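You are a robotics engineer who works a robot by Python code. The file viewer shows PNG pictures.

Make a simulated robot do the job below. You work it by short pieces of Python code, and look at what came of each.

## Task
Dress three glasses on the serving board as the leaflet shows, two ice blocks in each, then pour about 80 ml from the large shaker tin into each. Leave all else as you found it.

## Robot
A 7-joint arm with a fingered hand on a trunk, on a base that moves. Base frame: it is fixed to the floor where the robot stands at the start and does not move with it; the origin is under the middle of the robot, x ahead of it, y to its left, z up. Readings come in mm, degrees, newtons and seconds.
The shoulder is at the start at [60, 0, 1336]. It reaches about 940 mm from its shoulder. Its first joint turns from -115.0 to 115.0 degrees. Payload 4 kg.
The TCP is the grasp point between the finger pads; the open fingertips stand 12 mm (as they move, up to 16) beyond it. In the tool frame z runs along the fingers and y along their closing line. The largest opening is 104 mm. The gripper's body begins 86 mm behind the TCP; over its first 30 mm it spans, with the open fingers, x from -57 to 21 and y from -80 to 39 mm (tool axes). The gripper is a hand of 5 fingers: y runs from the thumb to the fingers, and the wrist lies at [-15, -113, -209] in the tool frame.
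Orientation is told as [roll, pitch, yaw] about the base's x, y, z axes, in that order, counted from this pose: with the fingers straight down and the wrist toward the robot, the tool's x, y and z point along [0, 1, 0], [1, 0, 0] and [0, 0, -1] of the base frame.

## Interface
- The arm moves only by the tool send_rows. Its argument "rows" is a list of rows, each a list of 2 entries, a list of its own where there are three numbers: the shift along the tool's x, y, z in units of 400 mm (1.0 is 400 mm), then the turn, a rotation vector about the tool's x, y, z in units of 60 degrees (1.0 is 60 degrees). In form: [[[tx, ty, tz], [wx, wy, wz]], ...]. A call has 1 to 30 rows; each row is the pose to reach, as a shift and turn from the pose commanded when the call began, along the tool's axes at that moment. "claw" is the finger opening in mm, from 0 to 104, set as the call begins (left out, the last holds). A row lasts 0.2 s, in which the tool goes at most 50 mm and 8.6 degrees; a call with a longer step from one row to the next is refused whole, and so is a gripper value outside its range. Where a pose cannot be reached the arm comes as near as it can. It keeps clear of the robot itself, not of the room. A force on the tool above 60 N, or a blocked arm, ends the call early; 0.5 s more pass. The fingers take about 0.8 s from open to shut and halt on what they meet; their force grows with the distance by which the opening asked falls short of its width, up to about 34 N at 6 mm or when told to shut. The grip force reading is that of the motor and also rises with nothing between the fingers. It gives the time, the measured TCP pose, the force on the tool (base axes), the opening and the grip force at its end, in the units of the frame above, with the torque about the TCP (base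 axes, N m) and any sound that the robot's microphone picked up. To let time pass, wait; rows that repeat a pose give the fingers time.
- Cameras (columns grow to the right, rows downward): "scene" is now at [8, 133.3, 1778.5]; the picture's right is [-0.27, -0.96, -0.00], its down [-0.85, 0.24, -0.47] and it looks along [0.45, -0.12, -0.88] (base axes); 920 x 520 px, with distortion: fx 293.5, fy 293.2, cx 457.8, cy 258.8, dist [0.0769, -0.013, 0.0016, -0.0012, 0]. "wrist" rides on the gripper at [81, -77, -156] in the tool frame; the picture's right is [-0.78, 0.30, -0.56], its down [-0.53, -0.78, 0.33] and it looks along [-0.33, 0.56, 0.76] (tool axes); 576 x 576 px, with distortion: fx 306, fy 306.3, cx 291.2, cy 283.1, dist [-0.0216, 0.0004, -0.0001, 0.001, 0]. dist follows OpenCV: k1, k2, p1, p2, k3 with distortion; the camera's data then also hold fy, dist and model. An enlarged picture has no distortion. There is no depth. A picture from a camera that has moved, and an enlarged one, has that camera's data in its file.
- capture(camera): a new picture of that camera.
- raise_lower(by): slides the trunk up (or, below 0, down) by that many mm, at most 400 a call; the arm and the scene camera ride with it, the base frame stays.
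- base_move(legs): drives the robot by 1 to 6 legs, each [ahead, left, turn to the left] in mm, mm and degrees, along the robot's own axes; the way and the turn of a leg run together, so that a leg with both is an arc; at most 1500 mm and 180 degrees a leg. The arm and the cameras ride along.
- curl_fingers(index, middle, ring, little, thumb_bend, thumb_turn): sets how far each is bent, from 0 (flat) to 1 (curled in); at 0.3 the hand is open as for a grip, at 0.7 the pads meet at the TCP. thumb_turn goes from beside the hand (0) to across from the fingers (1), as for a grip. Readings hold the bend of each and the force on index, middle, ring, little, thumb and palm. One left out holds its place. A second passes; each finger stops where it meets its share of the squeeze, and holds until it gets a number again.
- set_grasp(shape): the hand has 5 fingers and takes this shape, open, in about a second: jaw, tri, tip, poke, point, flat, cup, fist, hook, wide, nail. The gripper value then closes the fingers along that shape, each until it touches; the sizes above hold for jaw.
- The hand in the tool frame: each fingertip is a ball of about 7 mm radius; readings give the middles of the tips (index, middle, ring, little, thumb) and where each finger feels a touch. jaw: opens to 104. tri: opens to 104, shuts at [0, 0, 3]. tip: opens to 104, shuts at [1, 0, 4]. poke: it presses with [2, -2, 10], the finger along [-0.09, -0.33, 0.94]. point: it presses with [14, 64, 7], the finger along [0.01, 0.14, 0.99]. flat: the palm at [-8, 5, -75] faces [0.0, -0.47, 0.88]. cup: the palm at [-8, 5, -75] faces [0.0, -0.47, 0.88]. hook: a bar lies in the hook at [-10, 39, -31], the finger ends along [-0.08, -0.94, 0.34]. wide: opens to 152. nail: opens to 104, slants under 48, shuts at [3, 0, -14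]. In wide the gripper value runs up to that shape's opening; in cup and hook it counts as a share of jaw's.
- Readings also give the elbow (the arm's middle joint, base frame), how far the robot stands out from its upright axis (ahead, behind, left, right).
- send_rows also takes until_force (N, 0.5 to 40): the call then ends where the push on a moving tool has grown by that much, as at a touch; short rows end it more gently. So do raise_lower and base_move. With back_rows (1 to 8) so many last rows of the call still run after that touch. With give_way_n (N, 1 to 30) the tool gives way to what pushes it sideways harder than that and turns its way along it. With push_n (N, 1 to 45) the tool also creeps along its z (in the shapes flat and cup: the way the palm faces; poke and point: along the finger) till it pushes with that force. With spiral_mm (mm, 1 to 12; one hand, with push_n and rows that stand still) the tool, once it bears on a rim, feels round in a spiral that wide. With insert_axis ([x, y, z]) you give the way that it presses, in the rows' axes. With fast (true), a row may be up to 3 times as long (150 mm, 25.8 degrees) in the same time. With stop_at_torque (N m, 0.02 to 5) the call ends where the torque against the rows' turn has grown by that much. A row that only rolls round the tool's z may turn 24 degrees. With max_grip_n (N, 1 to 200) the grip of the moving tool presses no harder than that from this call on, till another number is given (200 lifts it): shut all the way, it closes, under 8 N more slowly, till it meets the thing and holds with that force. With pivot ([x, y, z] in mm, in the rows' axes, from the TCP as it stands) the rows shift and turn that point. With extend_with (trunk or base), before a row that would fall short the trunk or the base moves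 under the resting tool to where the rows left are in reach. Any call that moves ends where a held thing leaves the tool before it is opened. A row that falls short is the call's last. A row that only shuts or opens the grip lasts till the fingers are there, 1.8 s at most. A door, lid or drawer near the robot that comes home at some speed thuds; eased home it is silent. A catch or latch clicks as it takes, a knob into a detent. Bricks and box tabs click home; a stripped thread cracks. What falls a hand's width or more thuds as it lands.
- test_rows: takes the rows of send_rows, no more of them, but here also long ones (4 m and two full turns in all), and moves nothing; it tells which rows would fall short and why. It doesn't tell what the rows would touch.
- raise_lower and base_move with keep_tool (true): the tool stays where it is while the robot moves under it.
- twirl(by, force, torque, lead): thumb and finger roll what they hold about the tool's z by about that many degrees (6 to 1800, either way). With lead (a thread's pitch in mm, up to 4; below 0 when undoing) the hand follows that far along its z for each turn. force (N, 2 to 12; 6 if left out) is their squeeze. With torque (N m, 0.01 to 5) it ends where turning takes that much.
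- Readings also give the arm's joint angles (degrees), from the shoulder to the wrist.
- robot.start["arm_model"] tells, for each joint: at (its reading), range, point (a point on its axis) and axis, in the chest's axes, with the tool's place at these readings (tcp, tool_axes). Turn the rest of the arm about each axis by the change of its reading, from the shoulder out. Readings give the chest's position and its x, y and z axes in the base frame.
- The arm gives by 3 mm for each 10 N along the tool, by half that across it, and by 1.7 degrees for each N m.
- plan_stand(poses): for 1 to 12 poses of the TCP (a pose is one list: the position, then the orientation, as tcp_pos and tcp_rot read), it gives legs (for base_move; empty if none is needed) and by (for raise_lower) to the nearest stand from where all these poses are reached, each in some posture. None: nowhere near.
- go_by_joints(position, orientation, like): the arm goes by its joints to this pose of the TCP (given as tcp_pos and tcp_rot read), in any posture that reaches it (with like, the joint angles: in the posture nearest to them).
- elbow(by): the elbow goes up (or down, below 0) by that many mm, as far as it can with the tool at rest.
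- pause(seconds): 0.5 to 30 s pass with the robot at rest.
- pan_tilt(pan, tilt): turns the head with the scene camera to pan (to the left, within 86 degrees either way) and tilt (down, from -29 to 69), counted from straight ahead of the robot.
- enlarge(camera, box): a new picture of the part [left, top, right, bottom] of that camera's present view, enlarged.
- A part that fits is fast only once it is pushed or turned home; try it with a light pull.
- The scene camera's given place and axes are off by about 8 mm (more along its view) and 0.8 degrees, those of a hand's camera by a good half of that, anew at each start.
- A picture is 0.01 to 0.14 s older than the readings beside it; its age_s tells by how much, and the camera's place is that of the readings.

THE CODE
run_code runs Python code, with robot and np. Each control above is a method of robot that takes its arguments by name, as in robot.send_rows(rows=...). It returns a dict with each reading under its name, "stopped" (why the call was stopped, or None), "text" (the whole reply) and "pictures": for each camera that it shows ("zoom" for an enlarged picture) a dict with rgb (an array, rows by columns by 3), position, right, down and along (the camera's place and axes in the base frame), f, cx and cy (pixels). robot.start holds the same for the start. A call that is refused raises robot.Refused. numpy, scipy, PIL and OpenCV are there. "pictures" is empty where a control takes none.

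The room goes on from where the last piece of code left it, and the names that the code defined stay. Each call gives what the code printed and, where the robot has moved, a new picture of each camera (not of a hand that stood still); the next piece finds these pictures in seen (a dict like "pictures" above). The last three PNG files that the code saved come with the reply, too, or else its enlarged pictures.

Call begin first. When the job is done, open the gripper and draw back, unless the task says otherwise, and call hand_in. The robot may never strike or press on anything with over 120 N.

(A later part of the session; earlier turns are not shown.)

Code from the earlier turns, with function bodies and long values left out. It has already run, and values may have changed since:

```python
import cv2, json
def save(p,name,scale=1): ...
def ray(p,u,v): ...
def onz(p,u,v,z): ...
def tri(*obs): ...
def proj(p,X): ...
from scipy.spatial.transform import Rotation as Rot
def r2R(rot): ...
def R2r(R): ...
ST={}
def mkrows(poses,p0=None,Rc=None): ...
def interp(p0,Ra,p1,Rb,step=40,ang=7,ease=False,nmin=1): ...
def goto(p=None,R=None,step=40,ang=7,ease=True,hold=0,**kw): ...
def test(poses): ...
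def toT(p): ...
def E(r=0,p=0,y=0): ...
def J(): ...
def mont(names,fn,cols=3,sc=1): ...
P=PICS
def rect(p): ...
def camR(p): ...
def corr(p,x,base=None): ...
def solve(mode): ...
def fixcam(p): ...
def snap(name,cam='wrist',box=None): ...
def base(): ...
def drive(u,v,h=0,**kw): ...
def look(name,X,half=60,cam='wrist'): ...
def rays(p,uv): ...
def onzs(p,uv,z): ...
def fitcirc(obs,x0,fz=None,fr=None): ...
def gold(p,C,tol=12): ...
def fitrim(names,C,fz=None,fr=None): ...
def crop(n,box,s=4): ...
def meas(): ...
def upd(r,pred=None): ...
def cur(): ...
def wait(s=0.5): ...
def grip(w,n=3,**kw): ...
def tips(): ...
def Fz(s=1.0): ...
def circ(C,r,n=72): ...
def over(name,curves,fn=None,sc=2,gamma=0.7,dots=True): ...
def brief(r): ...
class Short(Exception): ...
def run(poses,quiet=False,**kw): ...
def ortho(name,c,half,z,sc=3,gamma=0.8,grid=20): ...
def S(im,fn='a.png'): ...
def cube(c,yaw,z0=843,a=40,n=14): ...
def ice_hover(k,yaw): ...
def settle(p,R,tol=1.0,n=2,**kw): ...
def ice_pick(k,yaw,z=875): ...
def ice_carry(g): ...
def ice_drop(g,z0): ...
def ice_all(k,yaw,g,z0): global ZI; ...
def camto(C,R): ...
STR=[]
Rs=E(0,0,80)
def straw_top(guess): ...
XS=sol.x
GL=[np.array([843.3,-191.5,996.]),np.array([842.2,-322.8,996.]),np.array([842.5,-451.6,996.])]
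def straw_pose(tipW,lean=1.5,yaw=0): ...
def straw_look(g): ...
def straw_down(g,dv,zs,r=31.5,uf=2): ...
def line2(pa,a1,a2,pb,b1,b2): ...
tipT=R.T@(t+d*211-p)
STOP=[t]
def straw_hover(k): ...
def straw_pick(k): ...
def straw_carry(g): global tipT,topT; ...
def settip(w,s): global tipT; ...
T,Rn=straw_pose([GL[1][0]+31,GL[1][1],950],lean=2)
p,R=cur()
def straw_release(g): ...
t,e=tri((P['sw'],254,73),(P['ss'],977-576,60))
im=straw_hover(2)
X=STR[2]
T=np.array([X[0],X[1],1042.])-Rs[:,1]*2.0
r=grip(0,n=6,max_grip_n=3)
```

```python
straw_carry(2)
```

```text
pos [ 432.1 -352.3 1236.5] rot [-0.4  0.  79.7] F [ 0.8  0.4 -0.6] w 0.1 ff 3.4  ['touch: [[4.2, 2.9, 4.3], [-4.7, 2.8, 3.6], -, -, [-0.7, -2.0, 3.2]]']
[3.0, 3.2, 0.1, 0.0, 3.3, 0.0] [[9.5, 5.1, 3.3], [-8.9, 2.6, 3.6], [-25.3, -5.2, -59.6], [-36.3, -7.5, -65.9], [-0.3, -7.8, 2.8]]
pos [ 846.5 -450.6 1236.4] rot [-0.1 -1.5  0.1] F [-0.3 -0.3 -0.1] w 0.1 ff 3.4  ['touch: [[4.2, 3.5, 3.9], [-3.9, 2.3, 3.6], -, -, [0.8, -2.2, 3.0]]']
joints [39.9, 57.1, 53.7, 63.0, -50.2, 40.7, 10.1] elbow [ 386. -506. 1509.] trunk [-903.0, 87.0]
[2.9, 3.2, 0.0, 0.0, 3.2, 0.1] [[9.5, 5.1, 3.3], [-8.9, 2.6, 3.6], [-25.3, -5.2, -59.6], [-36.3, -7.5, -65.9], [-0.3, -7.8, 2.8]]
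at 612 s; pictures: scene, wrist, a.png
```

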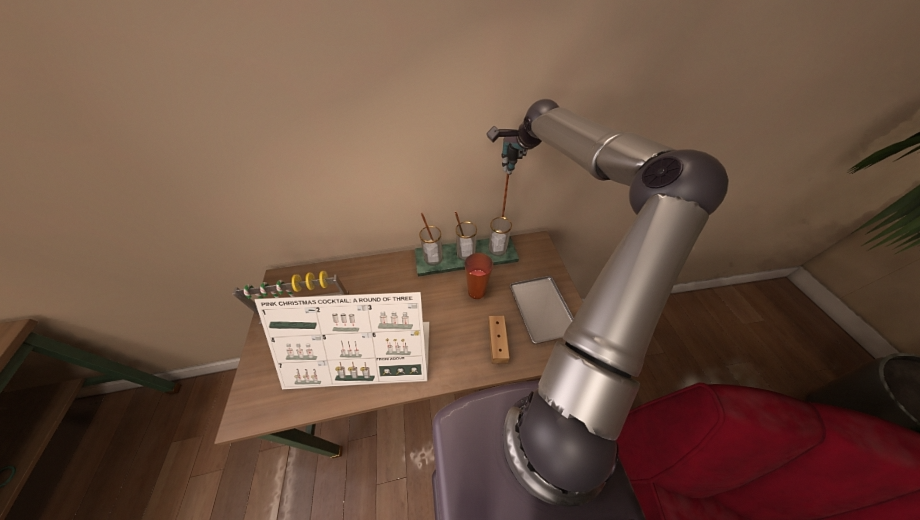

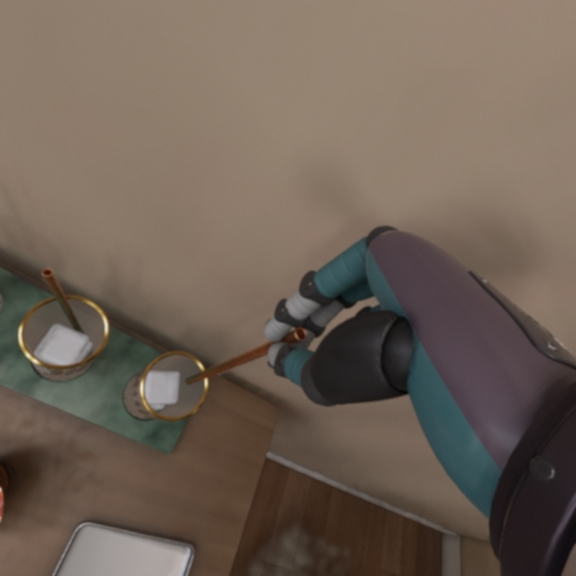

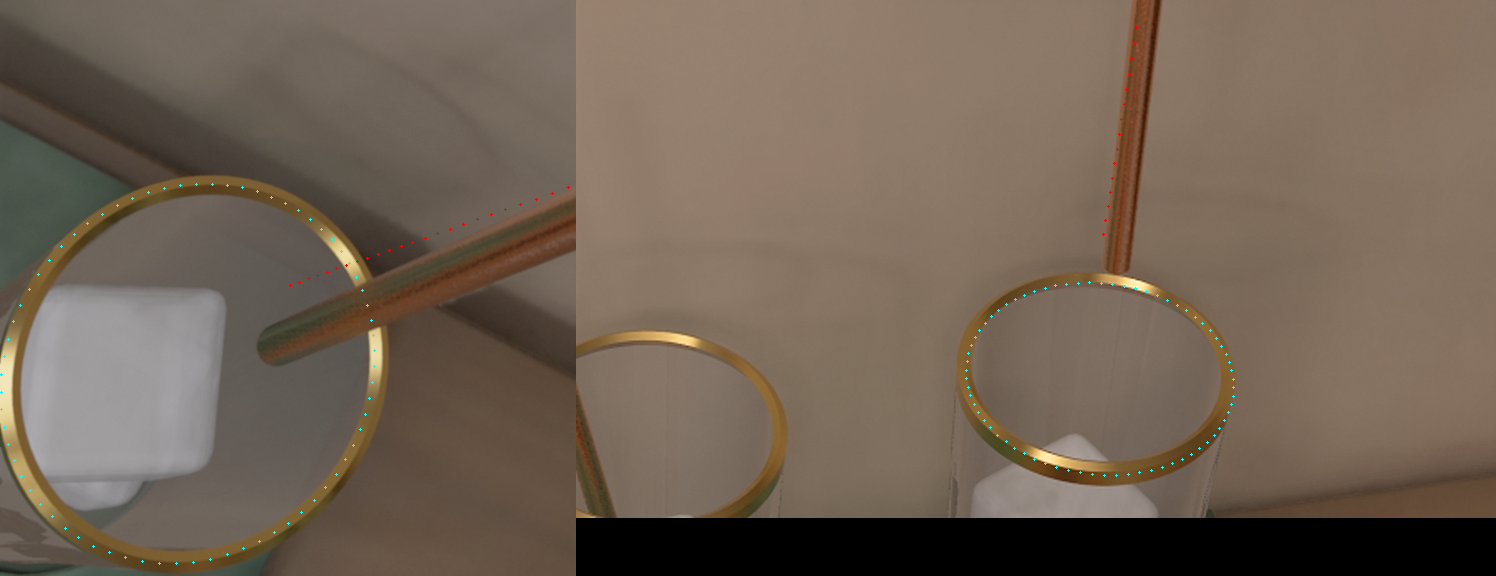

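```python
topT=np.array([0,1.5,-15.]); settip((273,348),(1118,266))
T,Rn=straw_pose(GL[2]+[18,2,15],lean=2); goto(T,Rn,step=15,ang=4,quiet=True)
T,Rn=straw_pose(GL[2]+[26,2,-35],lean=2); r=goto(T,Rn,step=15,until_force=2,quiet=True)
T,Rn=straw_pose([GL[2][0]+33,GL[2][1]+2,950],lean=2); goto(T,Rn,step=6,quiet=True)
r=straw_down(2,2,np.arange(946,915,-3),r=33.5,uf=1.2); print(Fz(1)); straw_look(2); p,R=cur(); print(p+R@tipT,ST['finger forces'])
```

```text
tri [ -2.1  -8.8 197.1] [0.8, 0.8] len [ -2.6  -9.2 195.7]
pos [ 868.5 -449.7 1142. ] rot [ 0.6 -5.1 -0.3] F [0.2 0.5 1.2] w 0.1 ff 2.6 STOP stopped in row 3: the force on the tool changed by as much as was asked; the commanded pose now lies on the ro ['touch: [[3.4, 3.3, 4.1], [-3.5, 1.3, 4.3], -, -, [1.1, -2.3, 4.0]]']
(array([ 0.01, -0.12,  0.11]), array([-0.005,  0.013, -0.03 ]))
[ 876.74672254 -450.27922641  946.25832517] [3.4, 3.3, 0.1, 0.1, 3.1, 0.0]
at 619 s; pictures: scene, wrist, a.png
```

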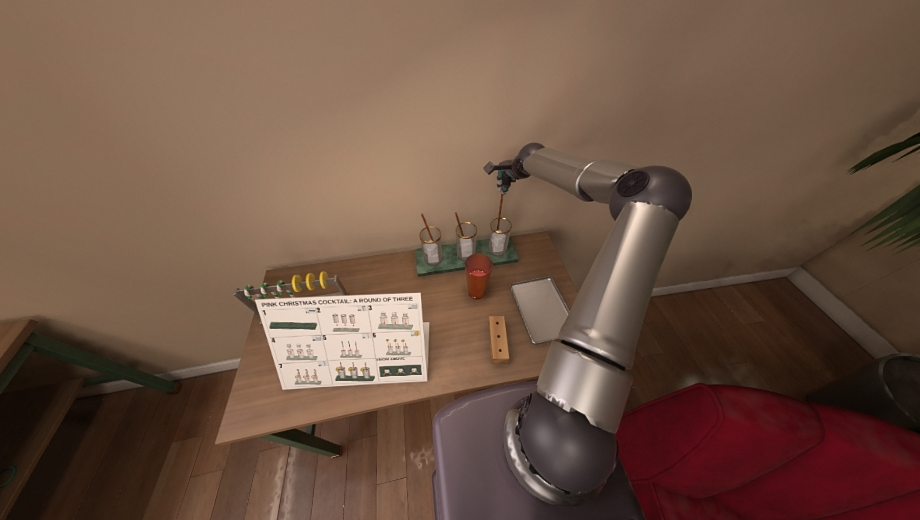

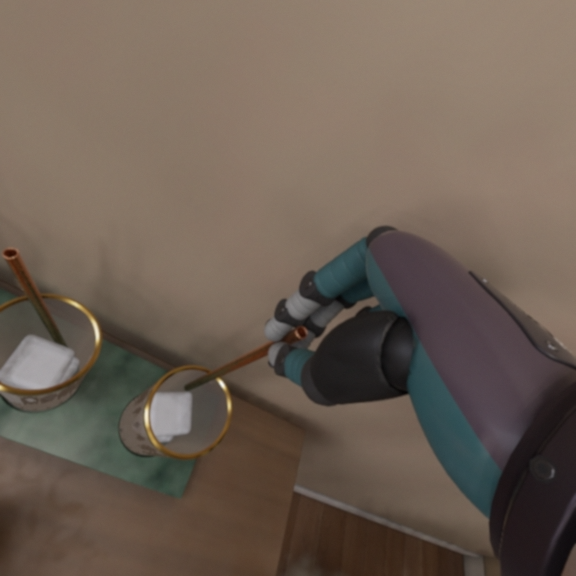

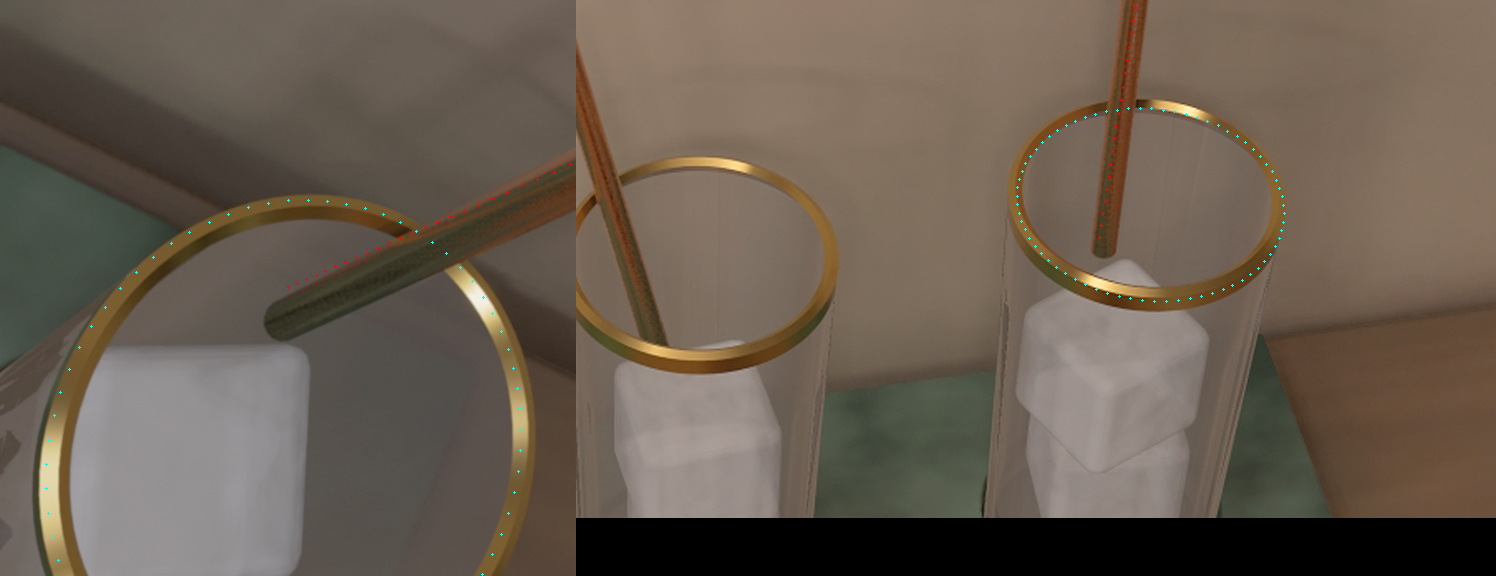

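```python
old=tipT.copy(); settip((281,321),(1104,249)); p,R=cur(); print((p+R@tipT-GL[2]).round(1))
r=straw_down(2,2,np.arange(944,915,-3),r=32,uf=1.6); print(Fz(1)); straw_look(2); p,R=cur(); print(p+R@tipT,ST['finger forces'])
```

```text
tri [ -3.1 -15.5 193.3] [0.7, 0.7] len [ -4.3 -15.3 195.3]
[ 28.1  -0.4 -49.9]
pos [ 866.8 -449.7 1113.7] rot [ 1.3 -6.5  0.1] F [-0.2 -0.  -0.8] w 0.1 ff 3.2  ['touch: [[4.0, 2.9, 4.4], [-3.5, 1.4, 4.1], -, -, [0.1, -2.4, 2.9]]']
(array([ 0.21,  0.1 , -0.13]), array([-0.024,  0.044, -0.05 ]))
[ 873.5683341  -449.63484173  918.06651947] [3.2, 2.8, 0.1, 0.1, 2.9, 0.0]
at 623 s; pictures: scene, wrist, a.png
```

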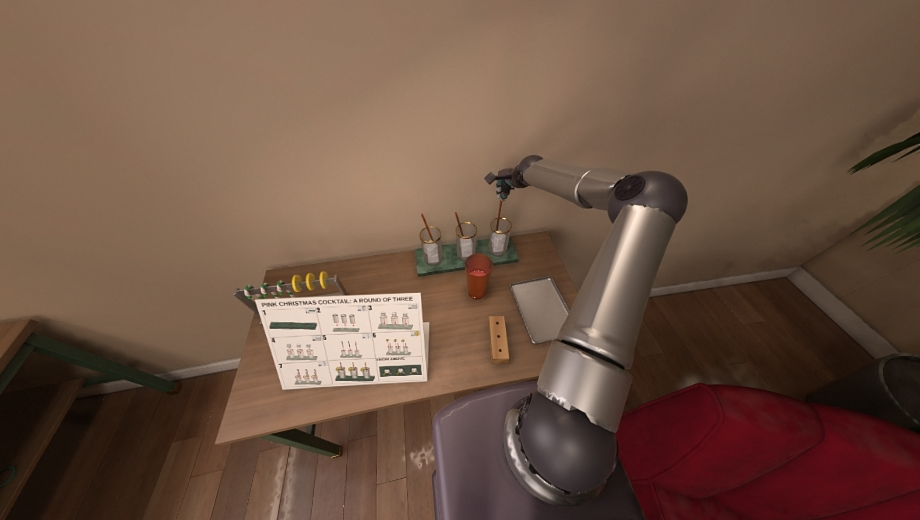

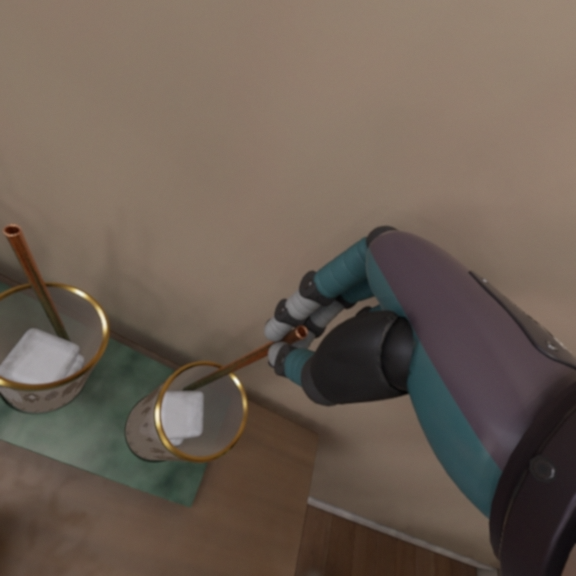

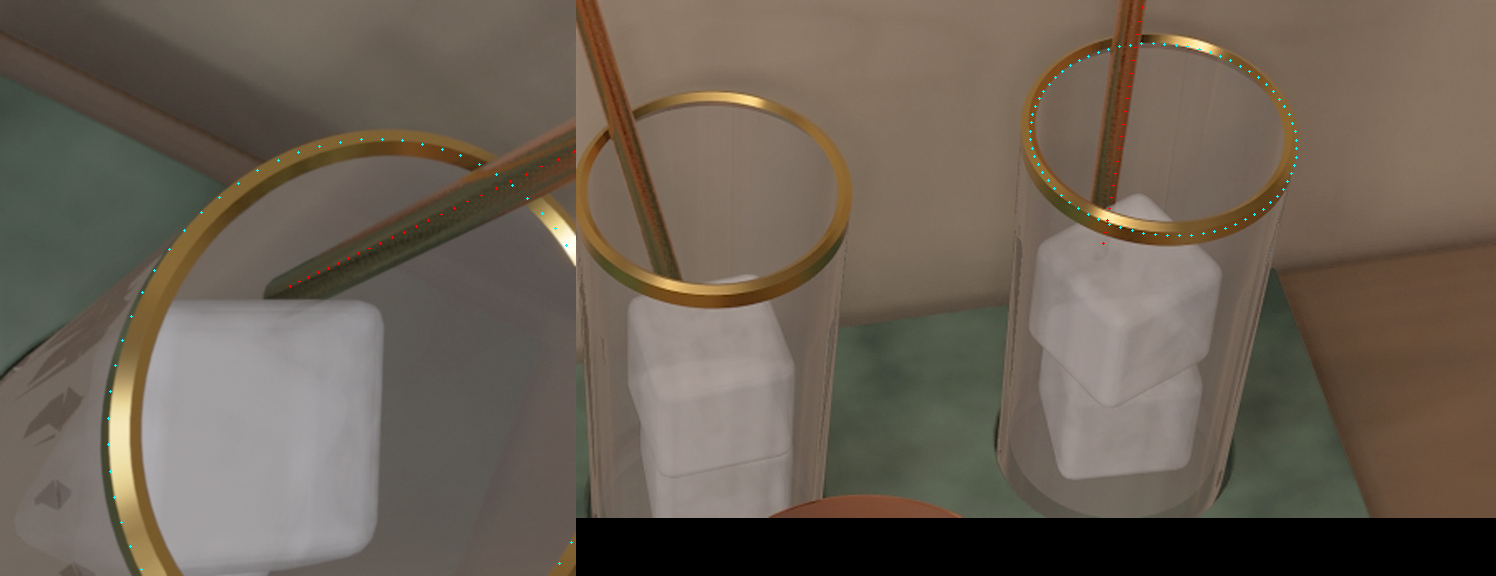

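```python
r=straw_down(2,1,np.arange(915,848,-3),r=33,uf=1.6); print(Fz(1)); straw_look(2); p,R=cur(); print(p+R@tipT,ST['finger forces'],ST['fingertips'])
```

```text
pos [ 868.  -450.6 1057.6] rot [ 1.4 -6.3  0.3] F [0.4 0.1 0.2] w 0.1 ff 3.1 STOP stopped in row 21: the force on the tool changed by as much as was asked; the commanded pose now lies on the r ['touch: [[3.7, 2.7, 4.0], [-4.0, 3.1, 3.5], -, -, [-0.1, -0.4, 3.1]]']
(array([ 0.08, -0.21,  0.77]), array([-0.007, -0.041, -0.01 ]))
[ 874.24516398 -450.11066815  861.78460351] [3.1, 2.7, 0.0, 0.0, 2.7, 0.0] [[9.5, 5.1, 3.3], [-9.3, 2.0, 4.4], [-25.3, -5.2, -59.6], [-36.3, -7.5, -65.9], [0.3, -6.7, 3.2]]
at 628 s; pictures: scene, wrist, a.png
```

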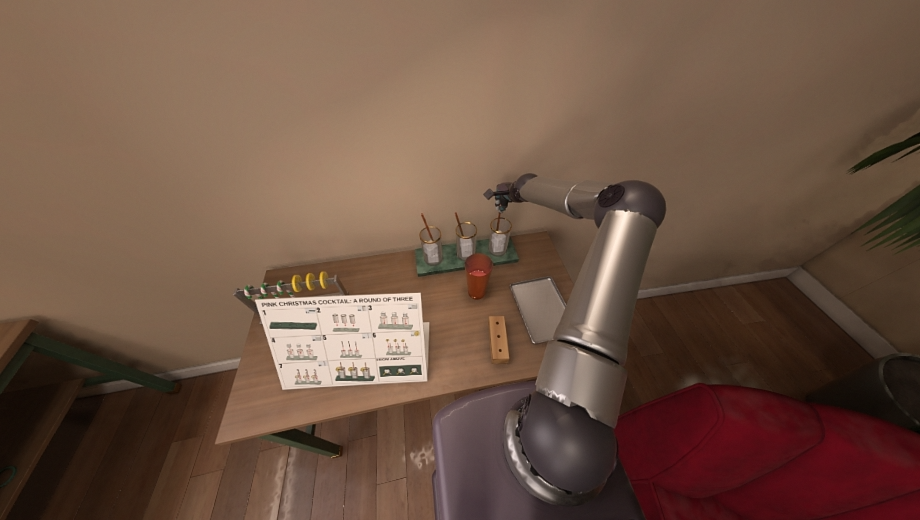

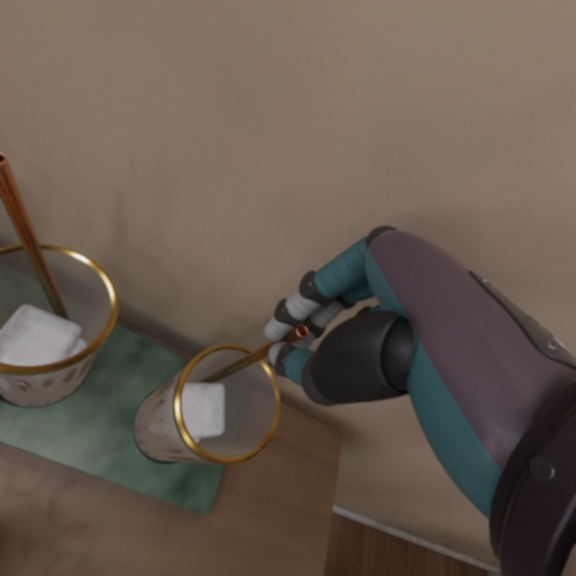

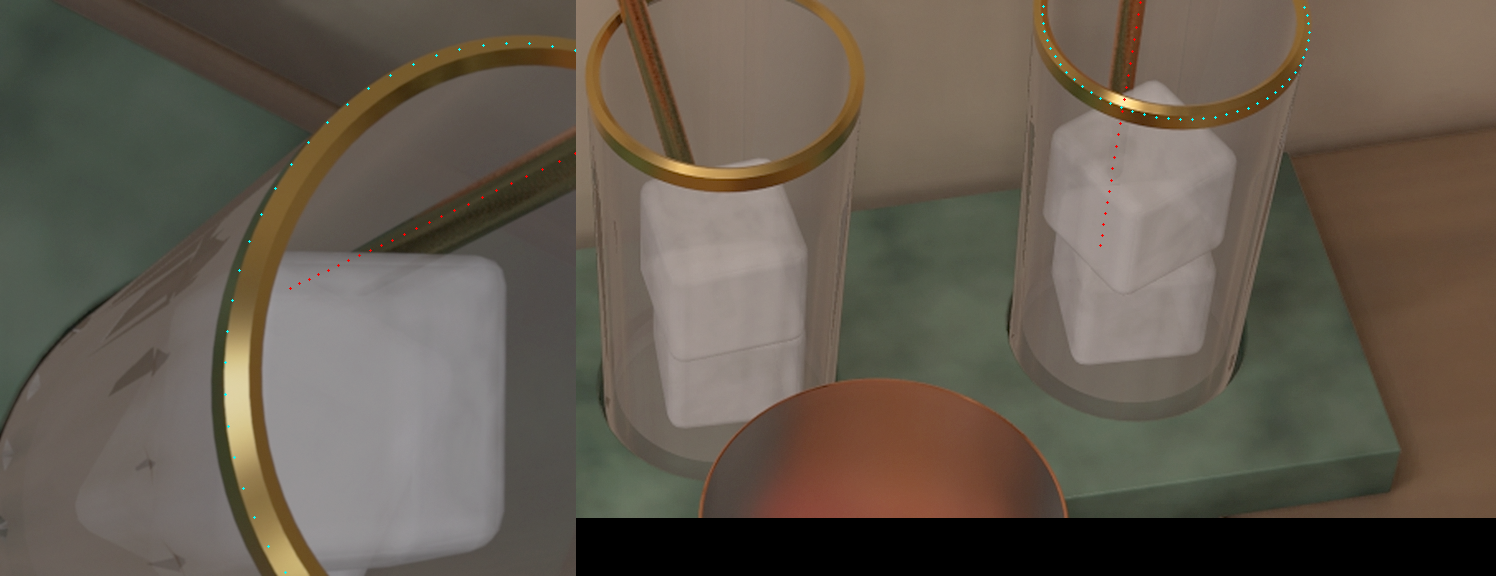

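```python
straw_release(2)
```

```text
[0.7, 0.71, 0.98, 0.99, 0.71, 1.0]
[[8.8, 10.1, 5.8], [-9.3, 2.0, 4.4], [-25.3, -5.2, -59.6], [-36.3, -7.5, -65.9], [0.6, -15.6, 4.2]] [0.1, 0.1, 0.0, 0.1, 0.0, 0.0] [0.66, 0.71, 0.98, 0.99, 0.67, 1.0]
pos [ 867.5 -450.  1102.6] rot [ 1.4 -6.3  0.3] F [-0.7  0.2  0. ] w 32.1 ff 0.1  
[0.1, 0.1, 0.1, 0.0, 0.0, 0.1]
pos [ 800.  -547.  1140.1] rot [ 0. -0.  0.] F [-0.4  1.1  0.5] w 37.2 ff 0.0
at 635 s; pictures: scene, wrist, a.png
```

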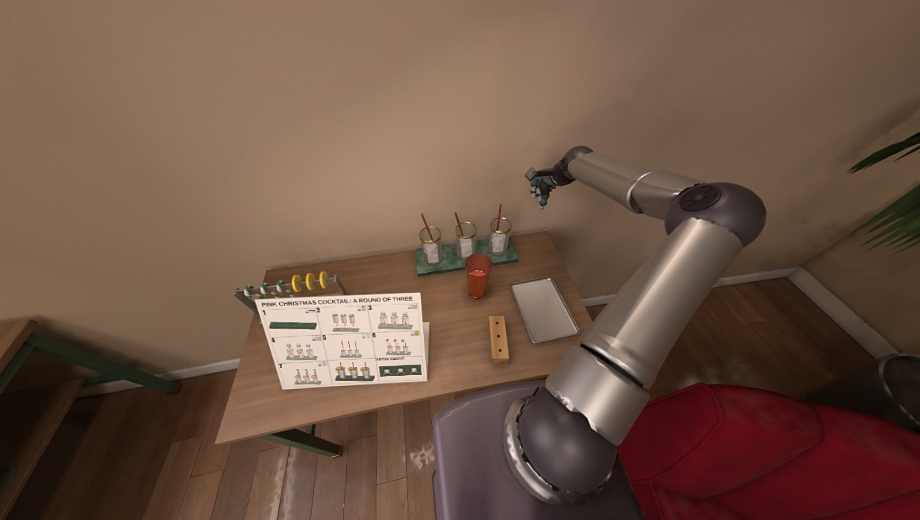

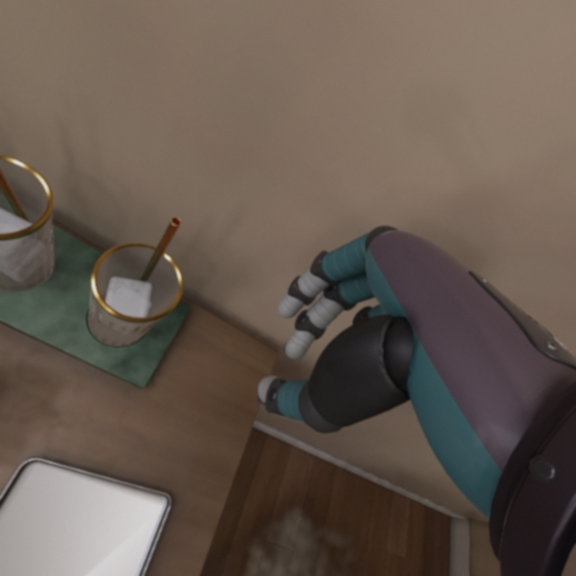

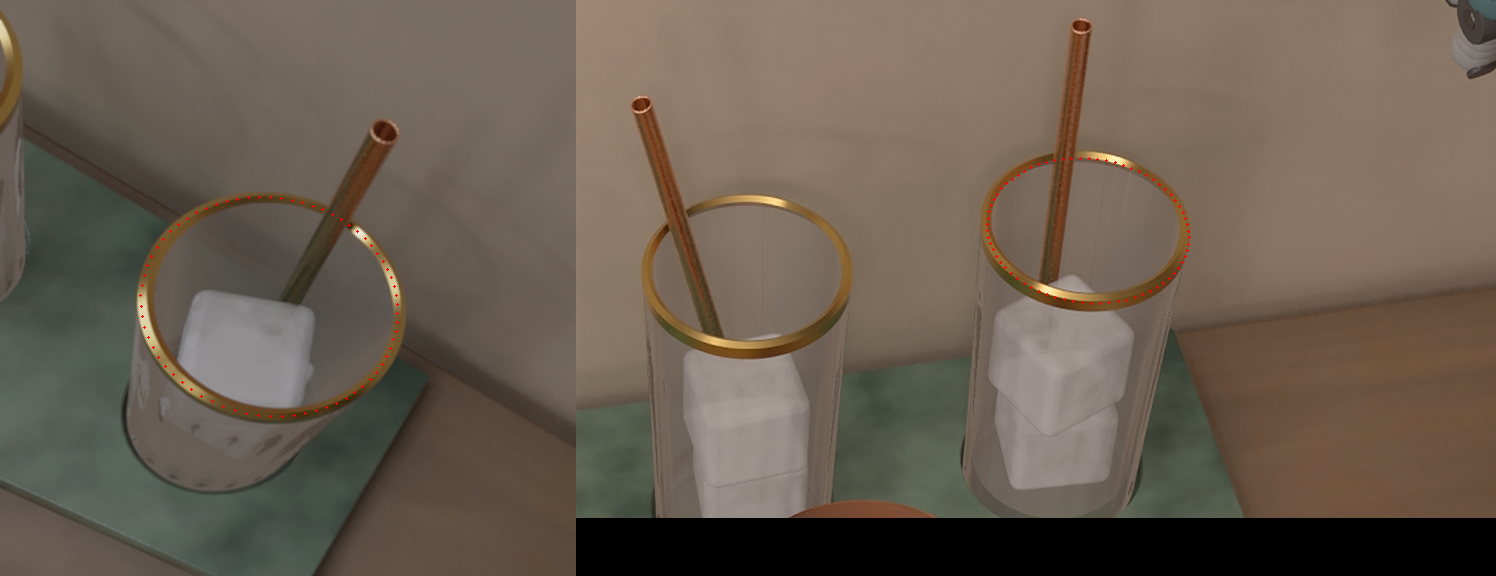

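```python
t,e=tri((P['sw'],384,132),(P['ss'],1081-576,26)); print('top',t,e); STOP.append(t)
goto([730,-330,1200],E(0,0,30),quiet=True)
r=upd(robot.set_grasp(shape='tri')); grip(30,n=3)
drive(150,-60); J()
Rv=Rot.from_euler('x',15,degrees=True).as_matrix()@E(0,0,80)
T=camto([700,-40,1200],Rv); print(T, test([(T,Rv)]))
goto(T+[0,0,60],Rv); goto(T,Rv); J(); wait(); snap('l0f'); look('l0',[720,190,985],60); look('l0c',[725,330,960],100)
mont(['l0','l0c'],'a.png',2,1.5)
```

```text
top [ 873.7 -450.1 1068.6] [1.1, 1.1]
pos [ 731.7 -329.1 1199.8] rot [-0.1 -0.2 29.9] F [-0.5  0.  -0.1] w 28.8 ff 0.0  ['mean force: [-0.05, 0.03, 0.13]']
   tips [[8.4, 22.3, 3.5], [-9.0, 21.6, 3.8], [-24.7, -6.9, -54.6], [-36.5, -8.2, -61.4], [0.3, -22.3, 3.0]] ff [0.0, 0.0, 0.0, 0.0, 0.1, 0.1]
pos [ 782.7  -65.5 1200. ] rot [-0.3 -0.1 30.4] F [-0.4  1.  -0.1] w 29.3 ff 0.0  
base (array([147.1, -64.7]), 0.1)
joints [50.5, 54.4, 66.0, 90.6, -47.7, 33.3, -7.3] elbow [ 393. -278. 1526.] trunk [-904.0, 86.0]
[ 793.55092082   60.97728654 1065.67302199] every row is in reach
fingertips at the last pose, as now bent (base frame): [[683.0, 401.0, 1068.0], [700.0, 406.0, 1068.0], [729.0, 369.0, 1116.0], [741.0, 369.0, 1121.0], [702.0, 361.0, 1057.0]]
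pos [ 792.5   60.6 1125.4] rot [  2.7 -14.7  79.6] F [-1.2 -0.1  0.5] w 29.3 ff 0.0  
pos [ 794.2   60.9 1065.4] rot [  2.7 -14.7  79.6] F [ 1.2 -0.4  0.2] w 29.3 ff 0.0  
joints [37.8, 94.8, 82.1, 66.1, -41.5, 55.7, -69.8] elbow [ 486. -272. 1294.] trunk [-904.0, 86.0]
at 648 s; pictures: scene, wrist, a.png
```

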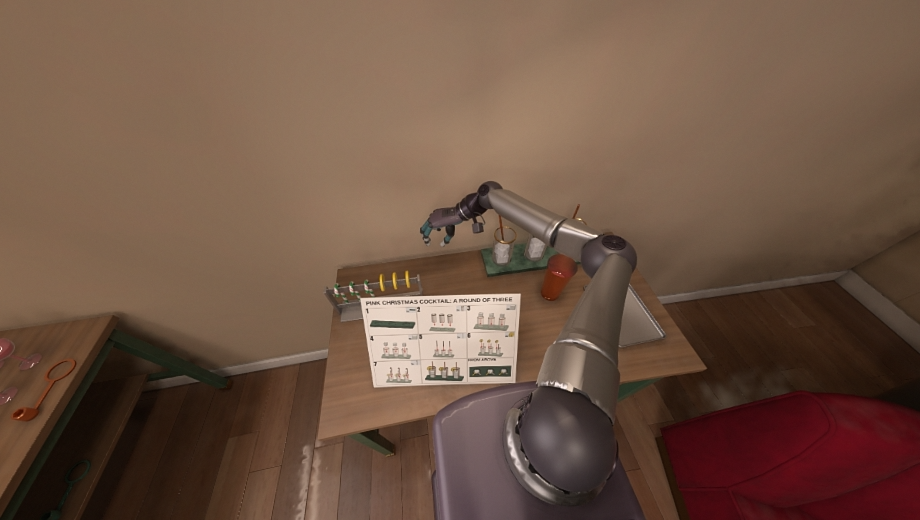

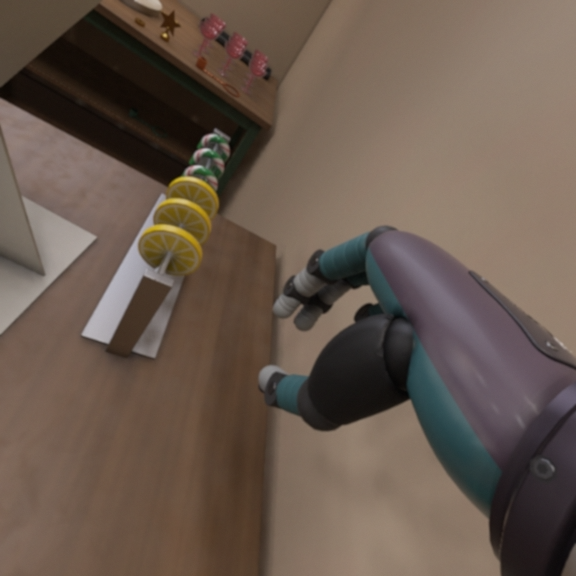

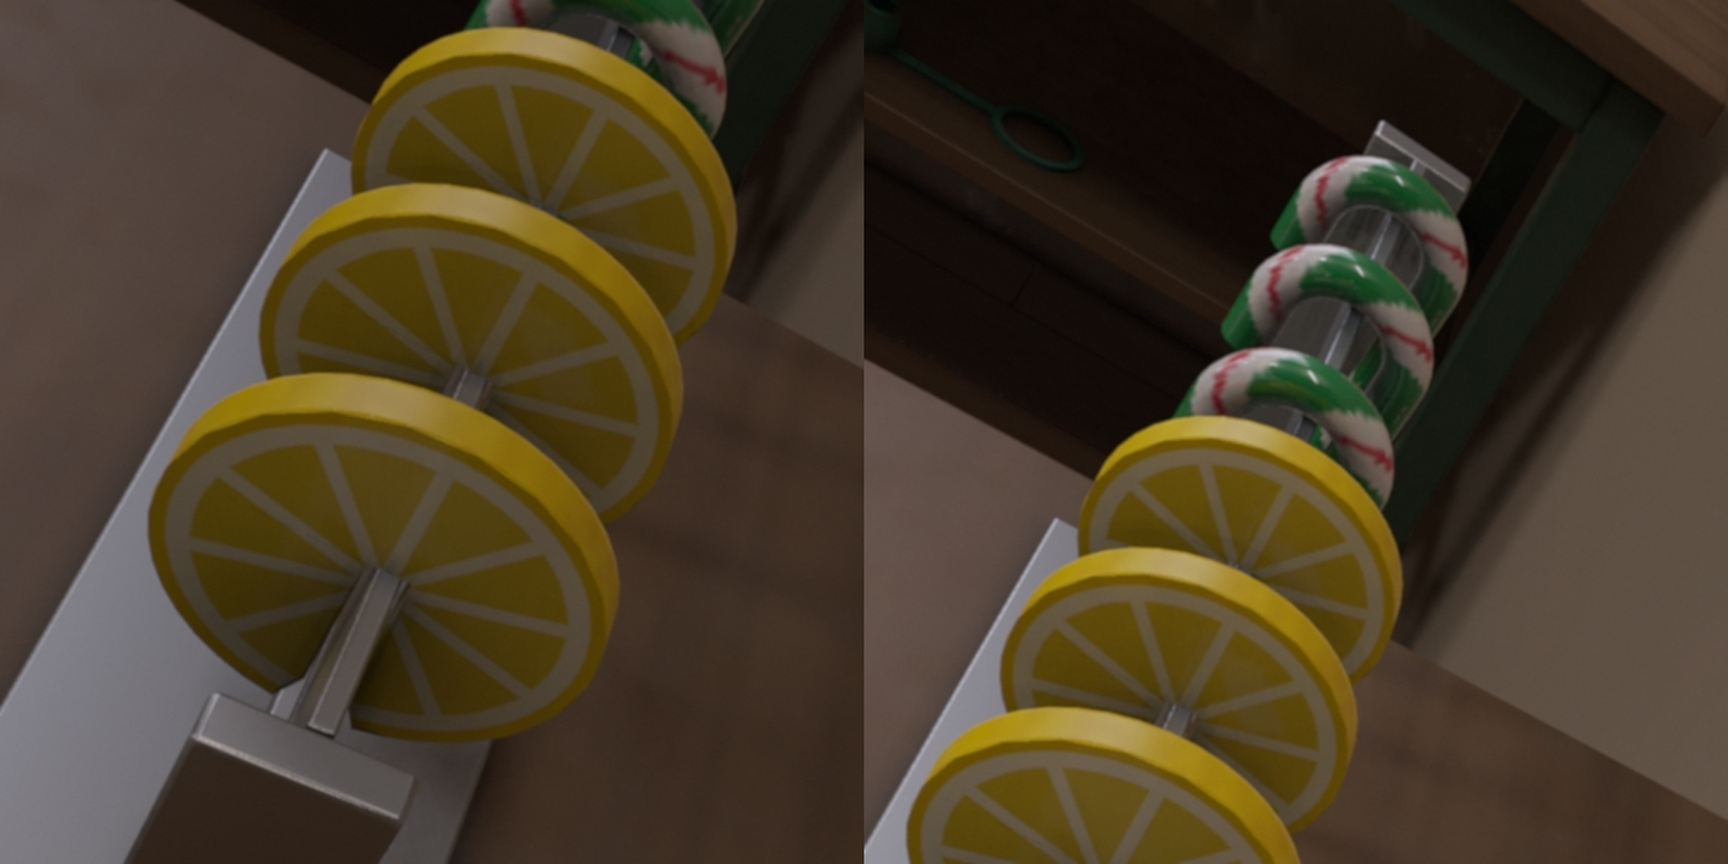

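```python
def orthoP(name,O,ax,ay,half,sc=6,gamma=0.7,grid=10):
    """plane through O; image right=ax, image up=ay; labels are offsets"""
    p=P[name]; hx,hy=(half,half) if np.isscalar(half) else half
    gx,gy=np.meshgrid(np.arange(int(2*hx*sc))/sc-hx,hy-np.arange(int(2*hy*sc))/sc)
    X=np.array(O,float)+gx[...,None]*np.array(ax,float)+gy[...,None]*np.array(ay,float)
    uv=proj(p,X.reshape(-1,3)).reshape(*gx.shape,2).astype(np.float32)
    im=cv2.remap(p['rgb'],uv[...,0],uv[...,1],cv2.INTER_CUBIC); im=(255*(im/255.)**gamma).astype(np.uint8)
    for a in range(-int(hx//grid)*grid,int(hx)+1,grid):
        cv2.putText(im,str(a),(int((a+hx)*sc)-10,12),0,0.4,(255,255,255),1)
        for b in range(-int(hy//grid)*grid,int(hy)+1,grid): cv2.circle(im,(int((a+hx)*sc),int((hy-b)*sc)),2 if a==0 and b==0 else 1,(255,0,0),-1)
    for b in range(-int(hy//grid)*grid,int(hy)+1,grid): cv2.putText(im,str(b),(2,int((hy-b)*sc)+4),0,0.4,(255,255,255),1)
    return im
Rv=E(0,0,40); T=np.array([790,170,1100.]); goto(T,Rv); J(); wait(); snap('l1f'); look('l1',[720,198,990],80); look('l1c',[725,340,950],110)
Rv=E(0,0,60); T=np.array([760,230,1110.]); goto(T,Rv); J(); wait(); snap('l2f'); look('l2',[720,198,990],80); look('l2c',[725,340,950],110)
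mont(['l1','l1c','l2','l2c'],'a.png',2,1.4)
```

```text
pos [ 790.5  167.1 1100.6] rot [-0.  -0.1 40.2] F [0.3 1.  0.5] w 29.3 ff 0.1  
joints [12.5, 59.1, 44.8, 83.6, -54.4, 19.8, 11.2] elbow [ 502. -123. 1503.] trunk [-904.0, 86.0]
pos [ 759.4  231.1 1110.4] rot [-0.1  0.1 59.9] F [ 0.1  0.2 -1. ] w 29.3 ff 0.0  
joints [13.0, 66.7, 58.5, 79.6, -51.8, 29.8, -11.1] elbow [ 525. -130. 1461.] trunk [-904.0, 86.0]
at 653 s; pictures: scene, wrist, a.png
```

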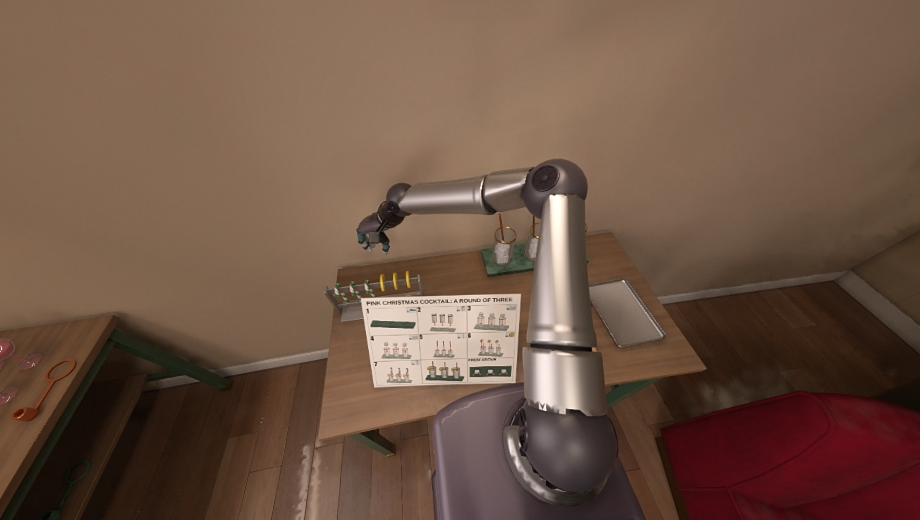

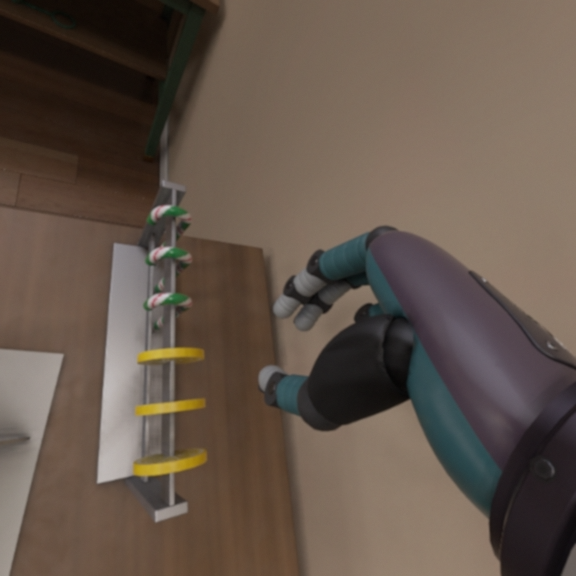

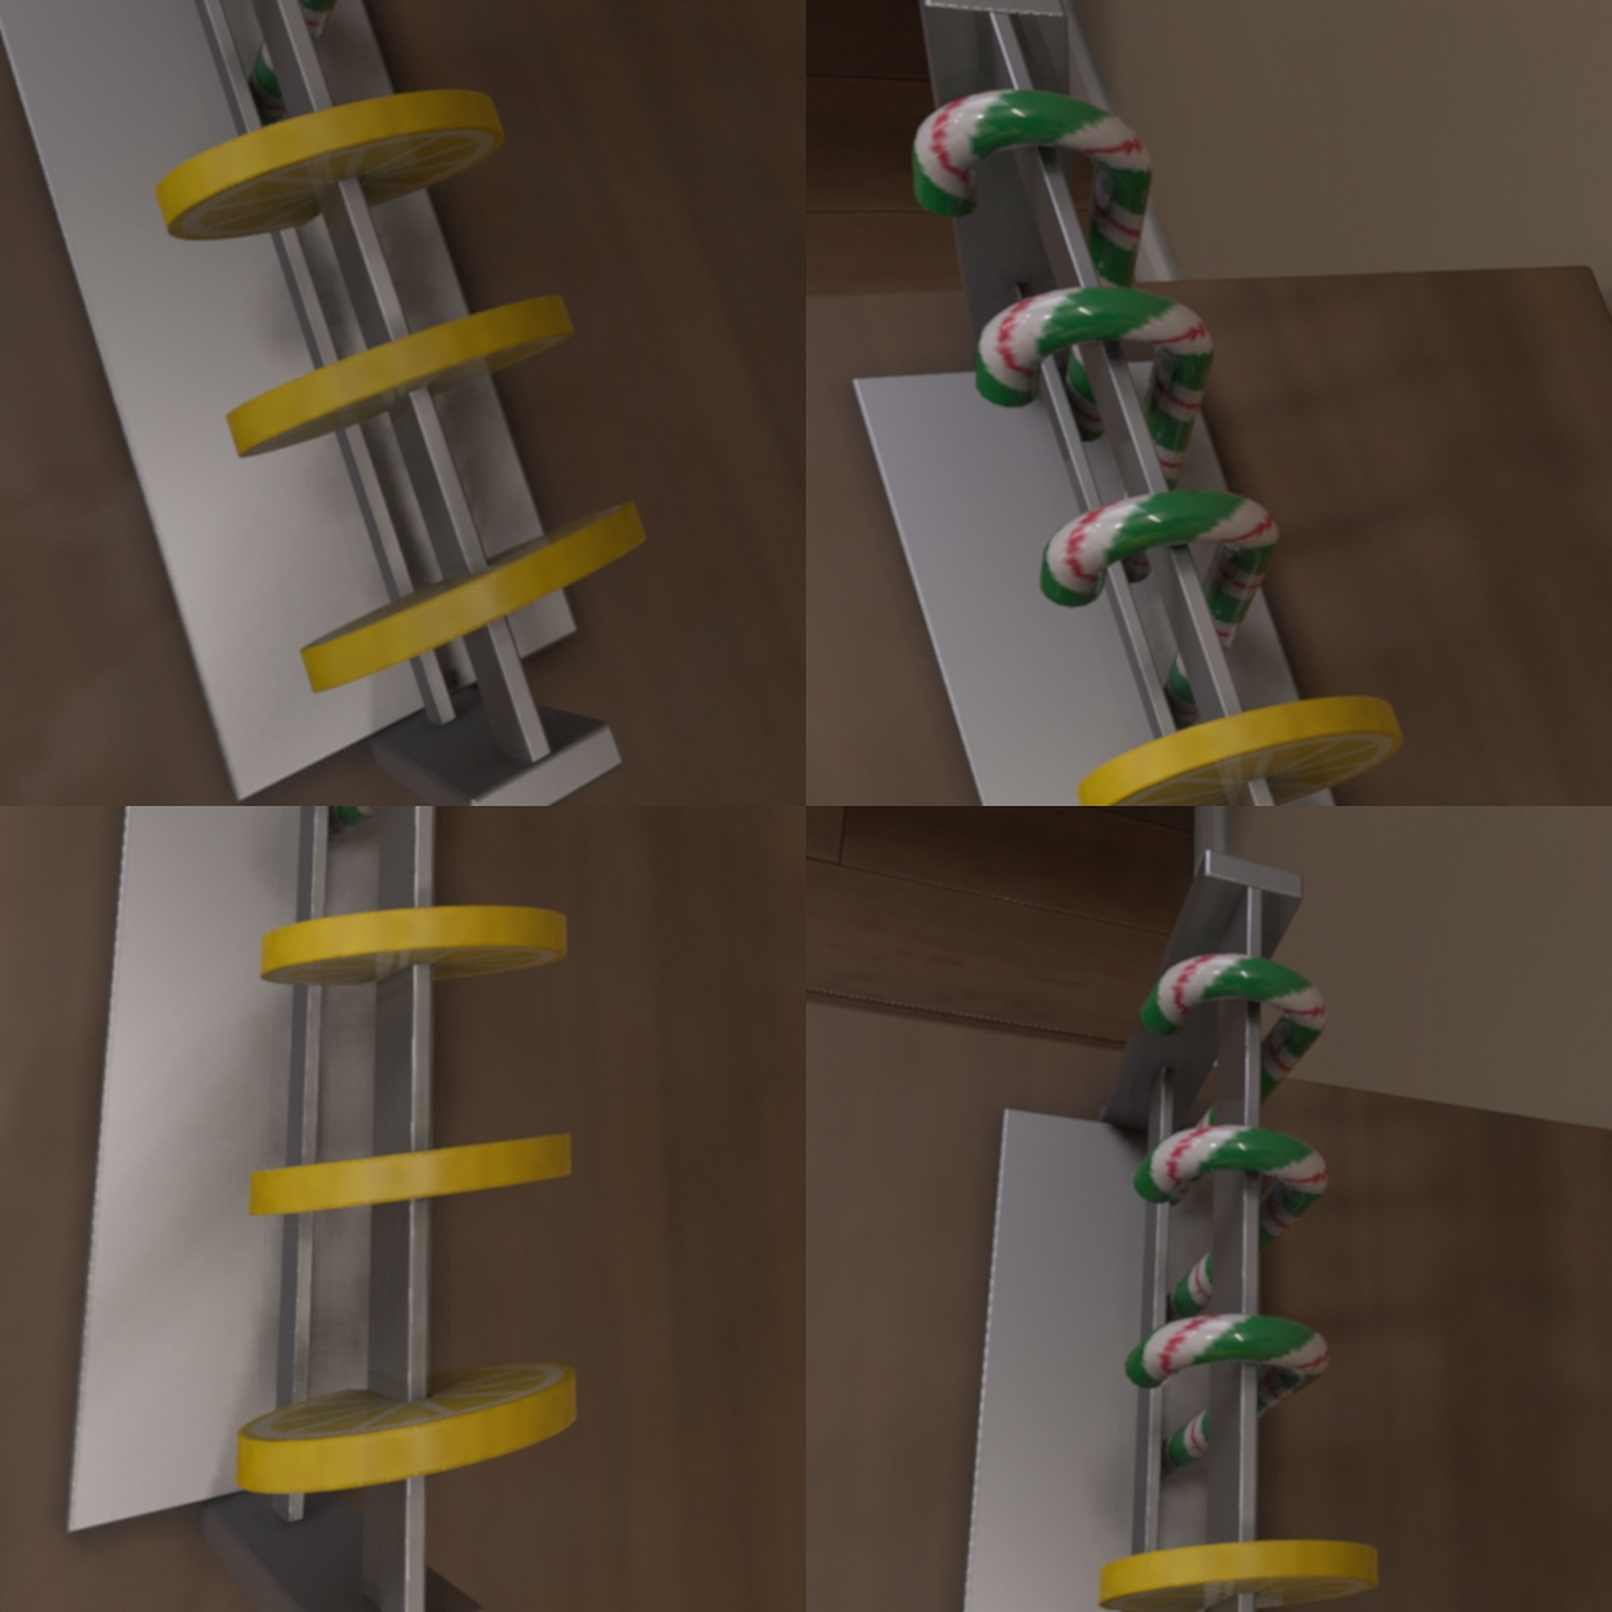

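```python
l0,l1,l2,l1c,l2c=[P[n] for n in('l0','l1','l2','l1c','l2c')]
k=1.4
RR=tri((l1,540/k,758/k),(l0,322/1.5,731/1.5)); RL=tri((l1c,(997-806)/k,14/k),(l2c,(1253-806)/k,(887-806)/k),(P['l0c'],(1418-864)/1.5,163/1.5)); print(RR,RL)
print('w1R',tri((l1,347/k,180/k),(l2,421/k,(965-806)/k)))
print('w2R',tri((l1,418/k,392/k),(l2,419/k,(1198-806)/k),(l0,478/1.5,374/1.5)))
print('w3L',tri((l1,478/k,572/k),(l2,418/k,(1401-806)/k)))
dr=RL[0]-RR[0]; print(np.degrees(np.arctan2(-dr[0],dr[1])))
a=orthoP('l0',[719,154,988],[1,0,0],[0,0,1],40,sc=10,grid=5); S(a,'a.png')
S(np.hstack([ortho('l2',[720,200],75,1000,sc=6,grid=10),ortho('l1',[720,200],75,1000,sc=6,grid=10)]),'b.png')
```

```text
(array([720.1, 133.1, 989.8]), [0.2, 0.2]) (array([724.8, 411.6, 988.7]), [0.5, 0.3, 0.2])
w1R (array([722.5, 239.1, 987.5]), [0.1, 0.1])
w2R (array([721.3, 198.4, 990.6]), [0.1, 0.0, 0.1])
w3L (array([720.8, 166.1, 990.1]), [0.4, 0.4])
-0.9668387904935223
at 653 s; pictures: a.png, b.png
```

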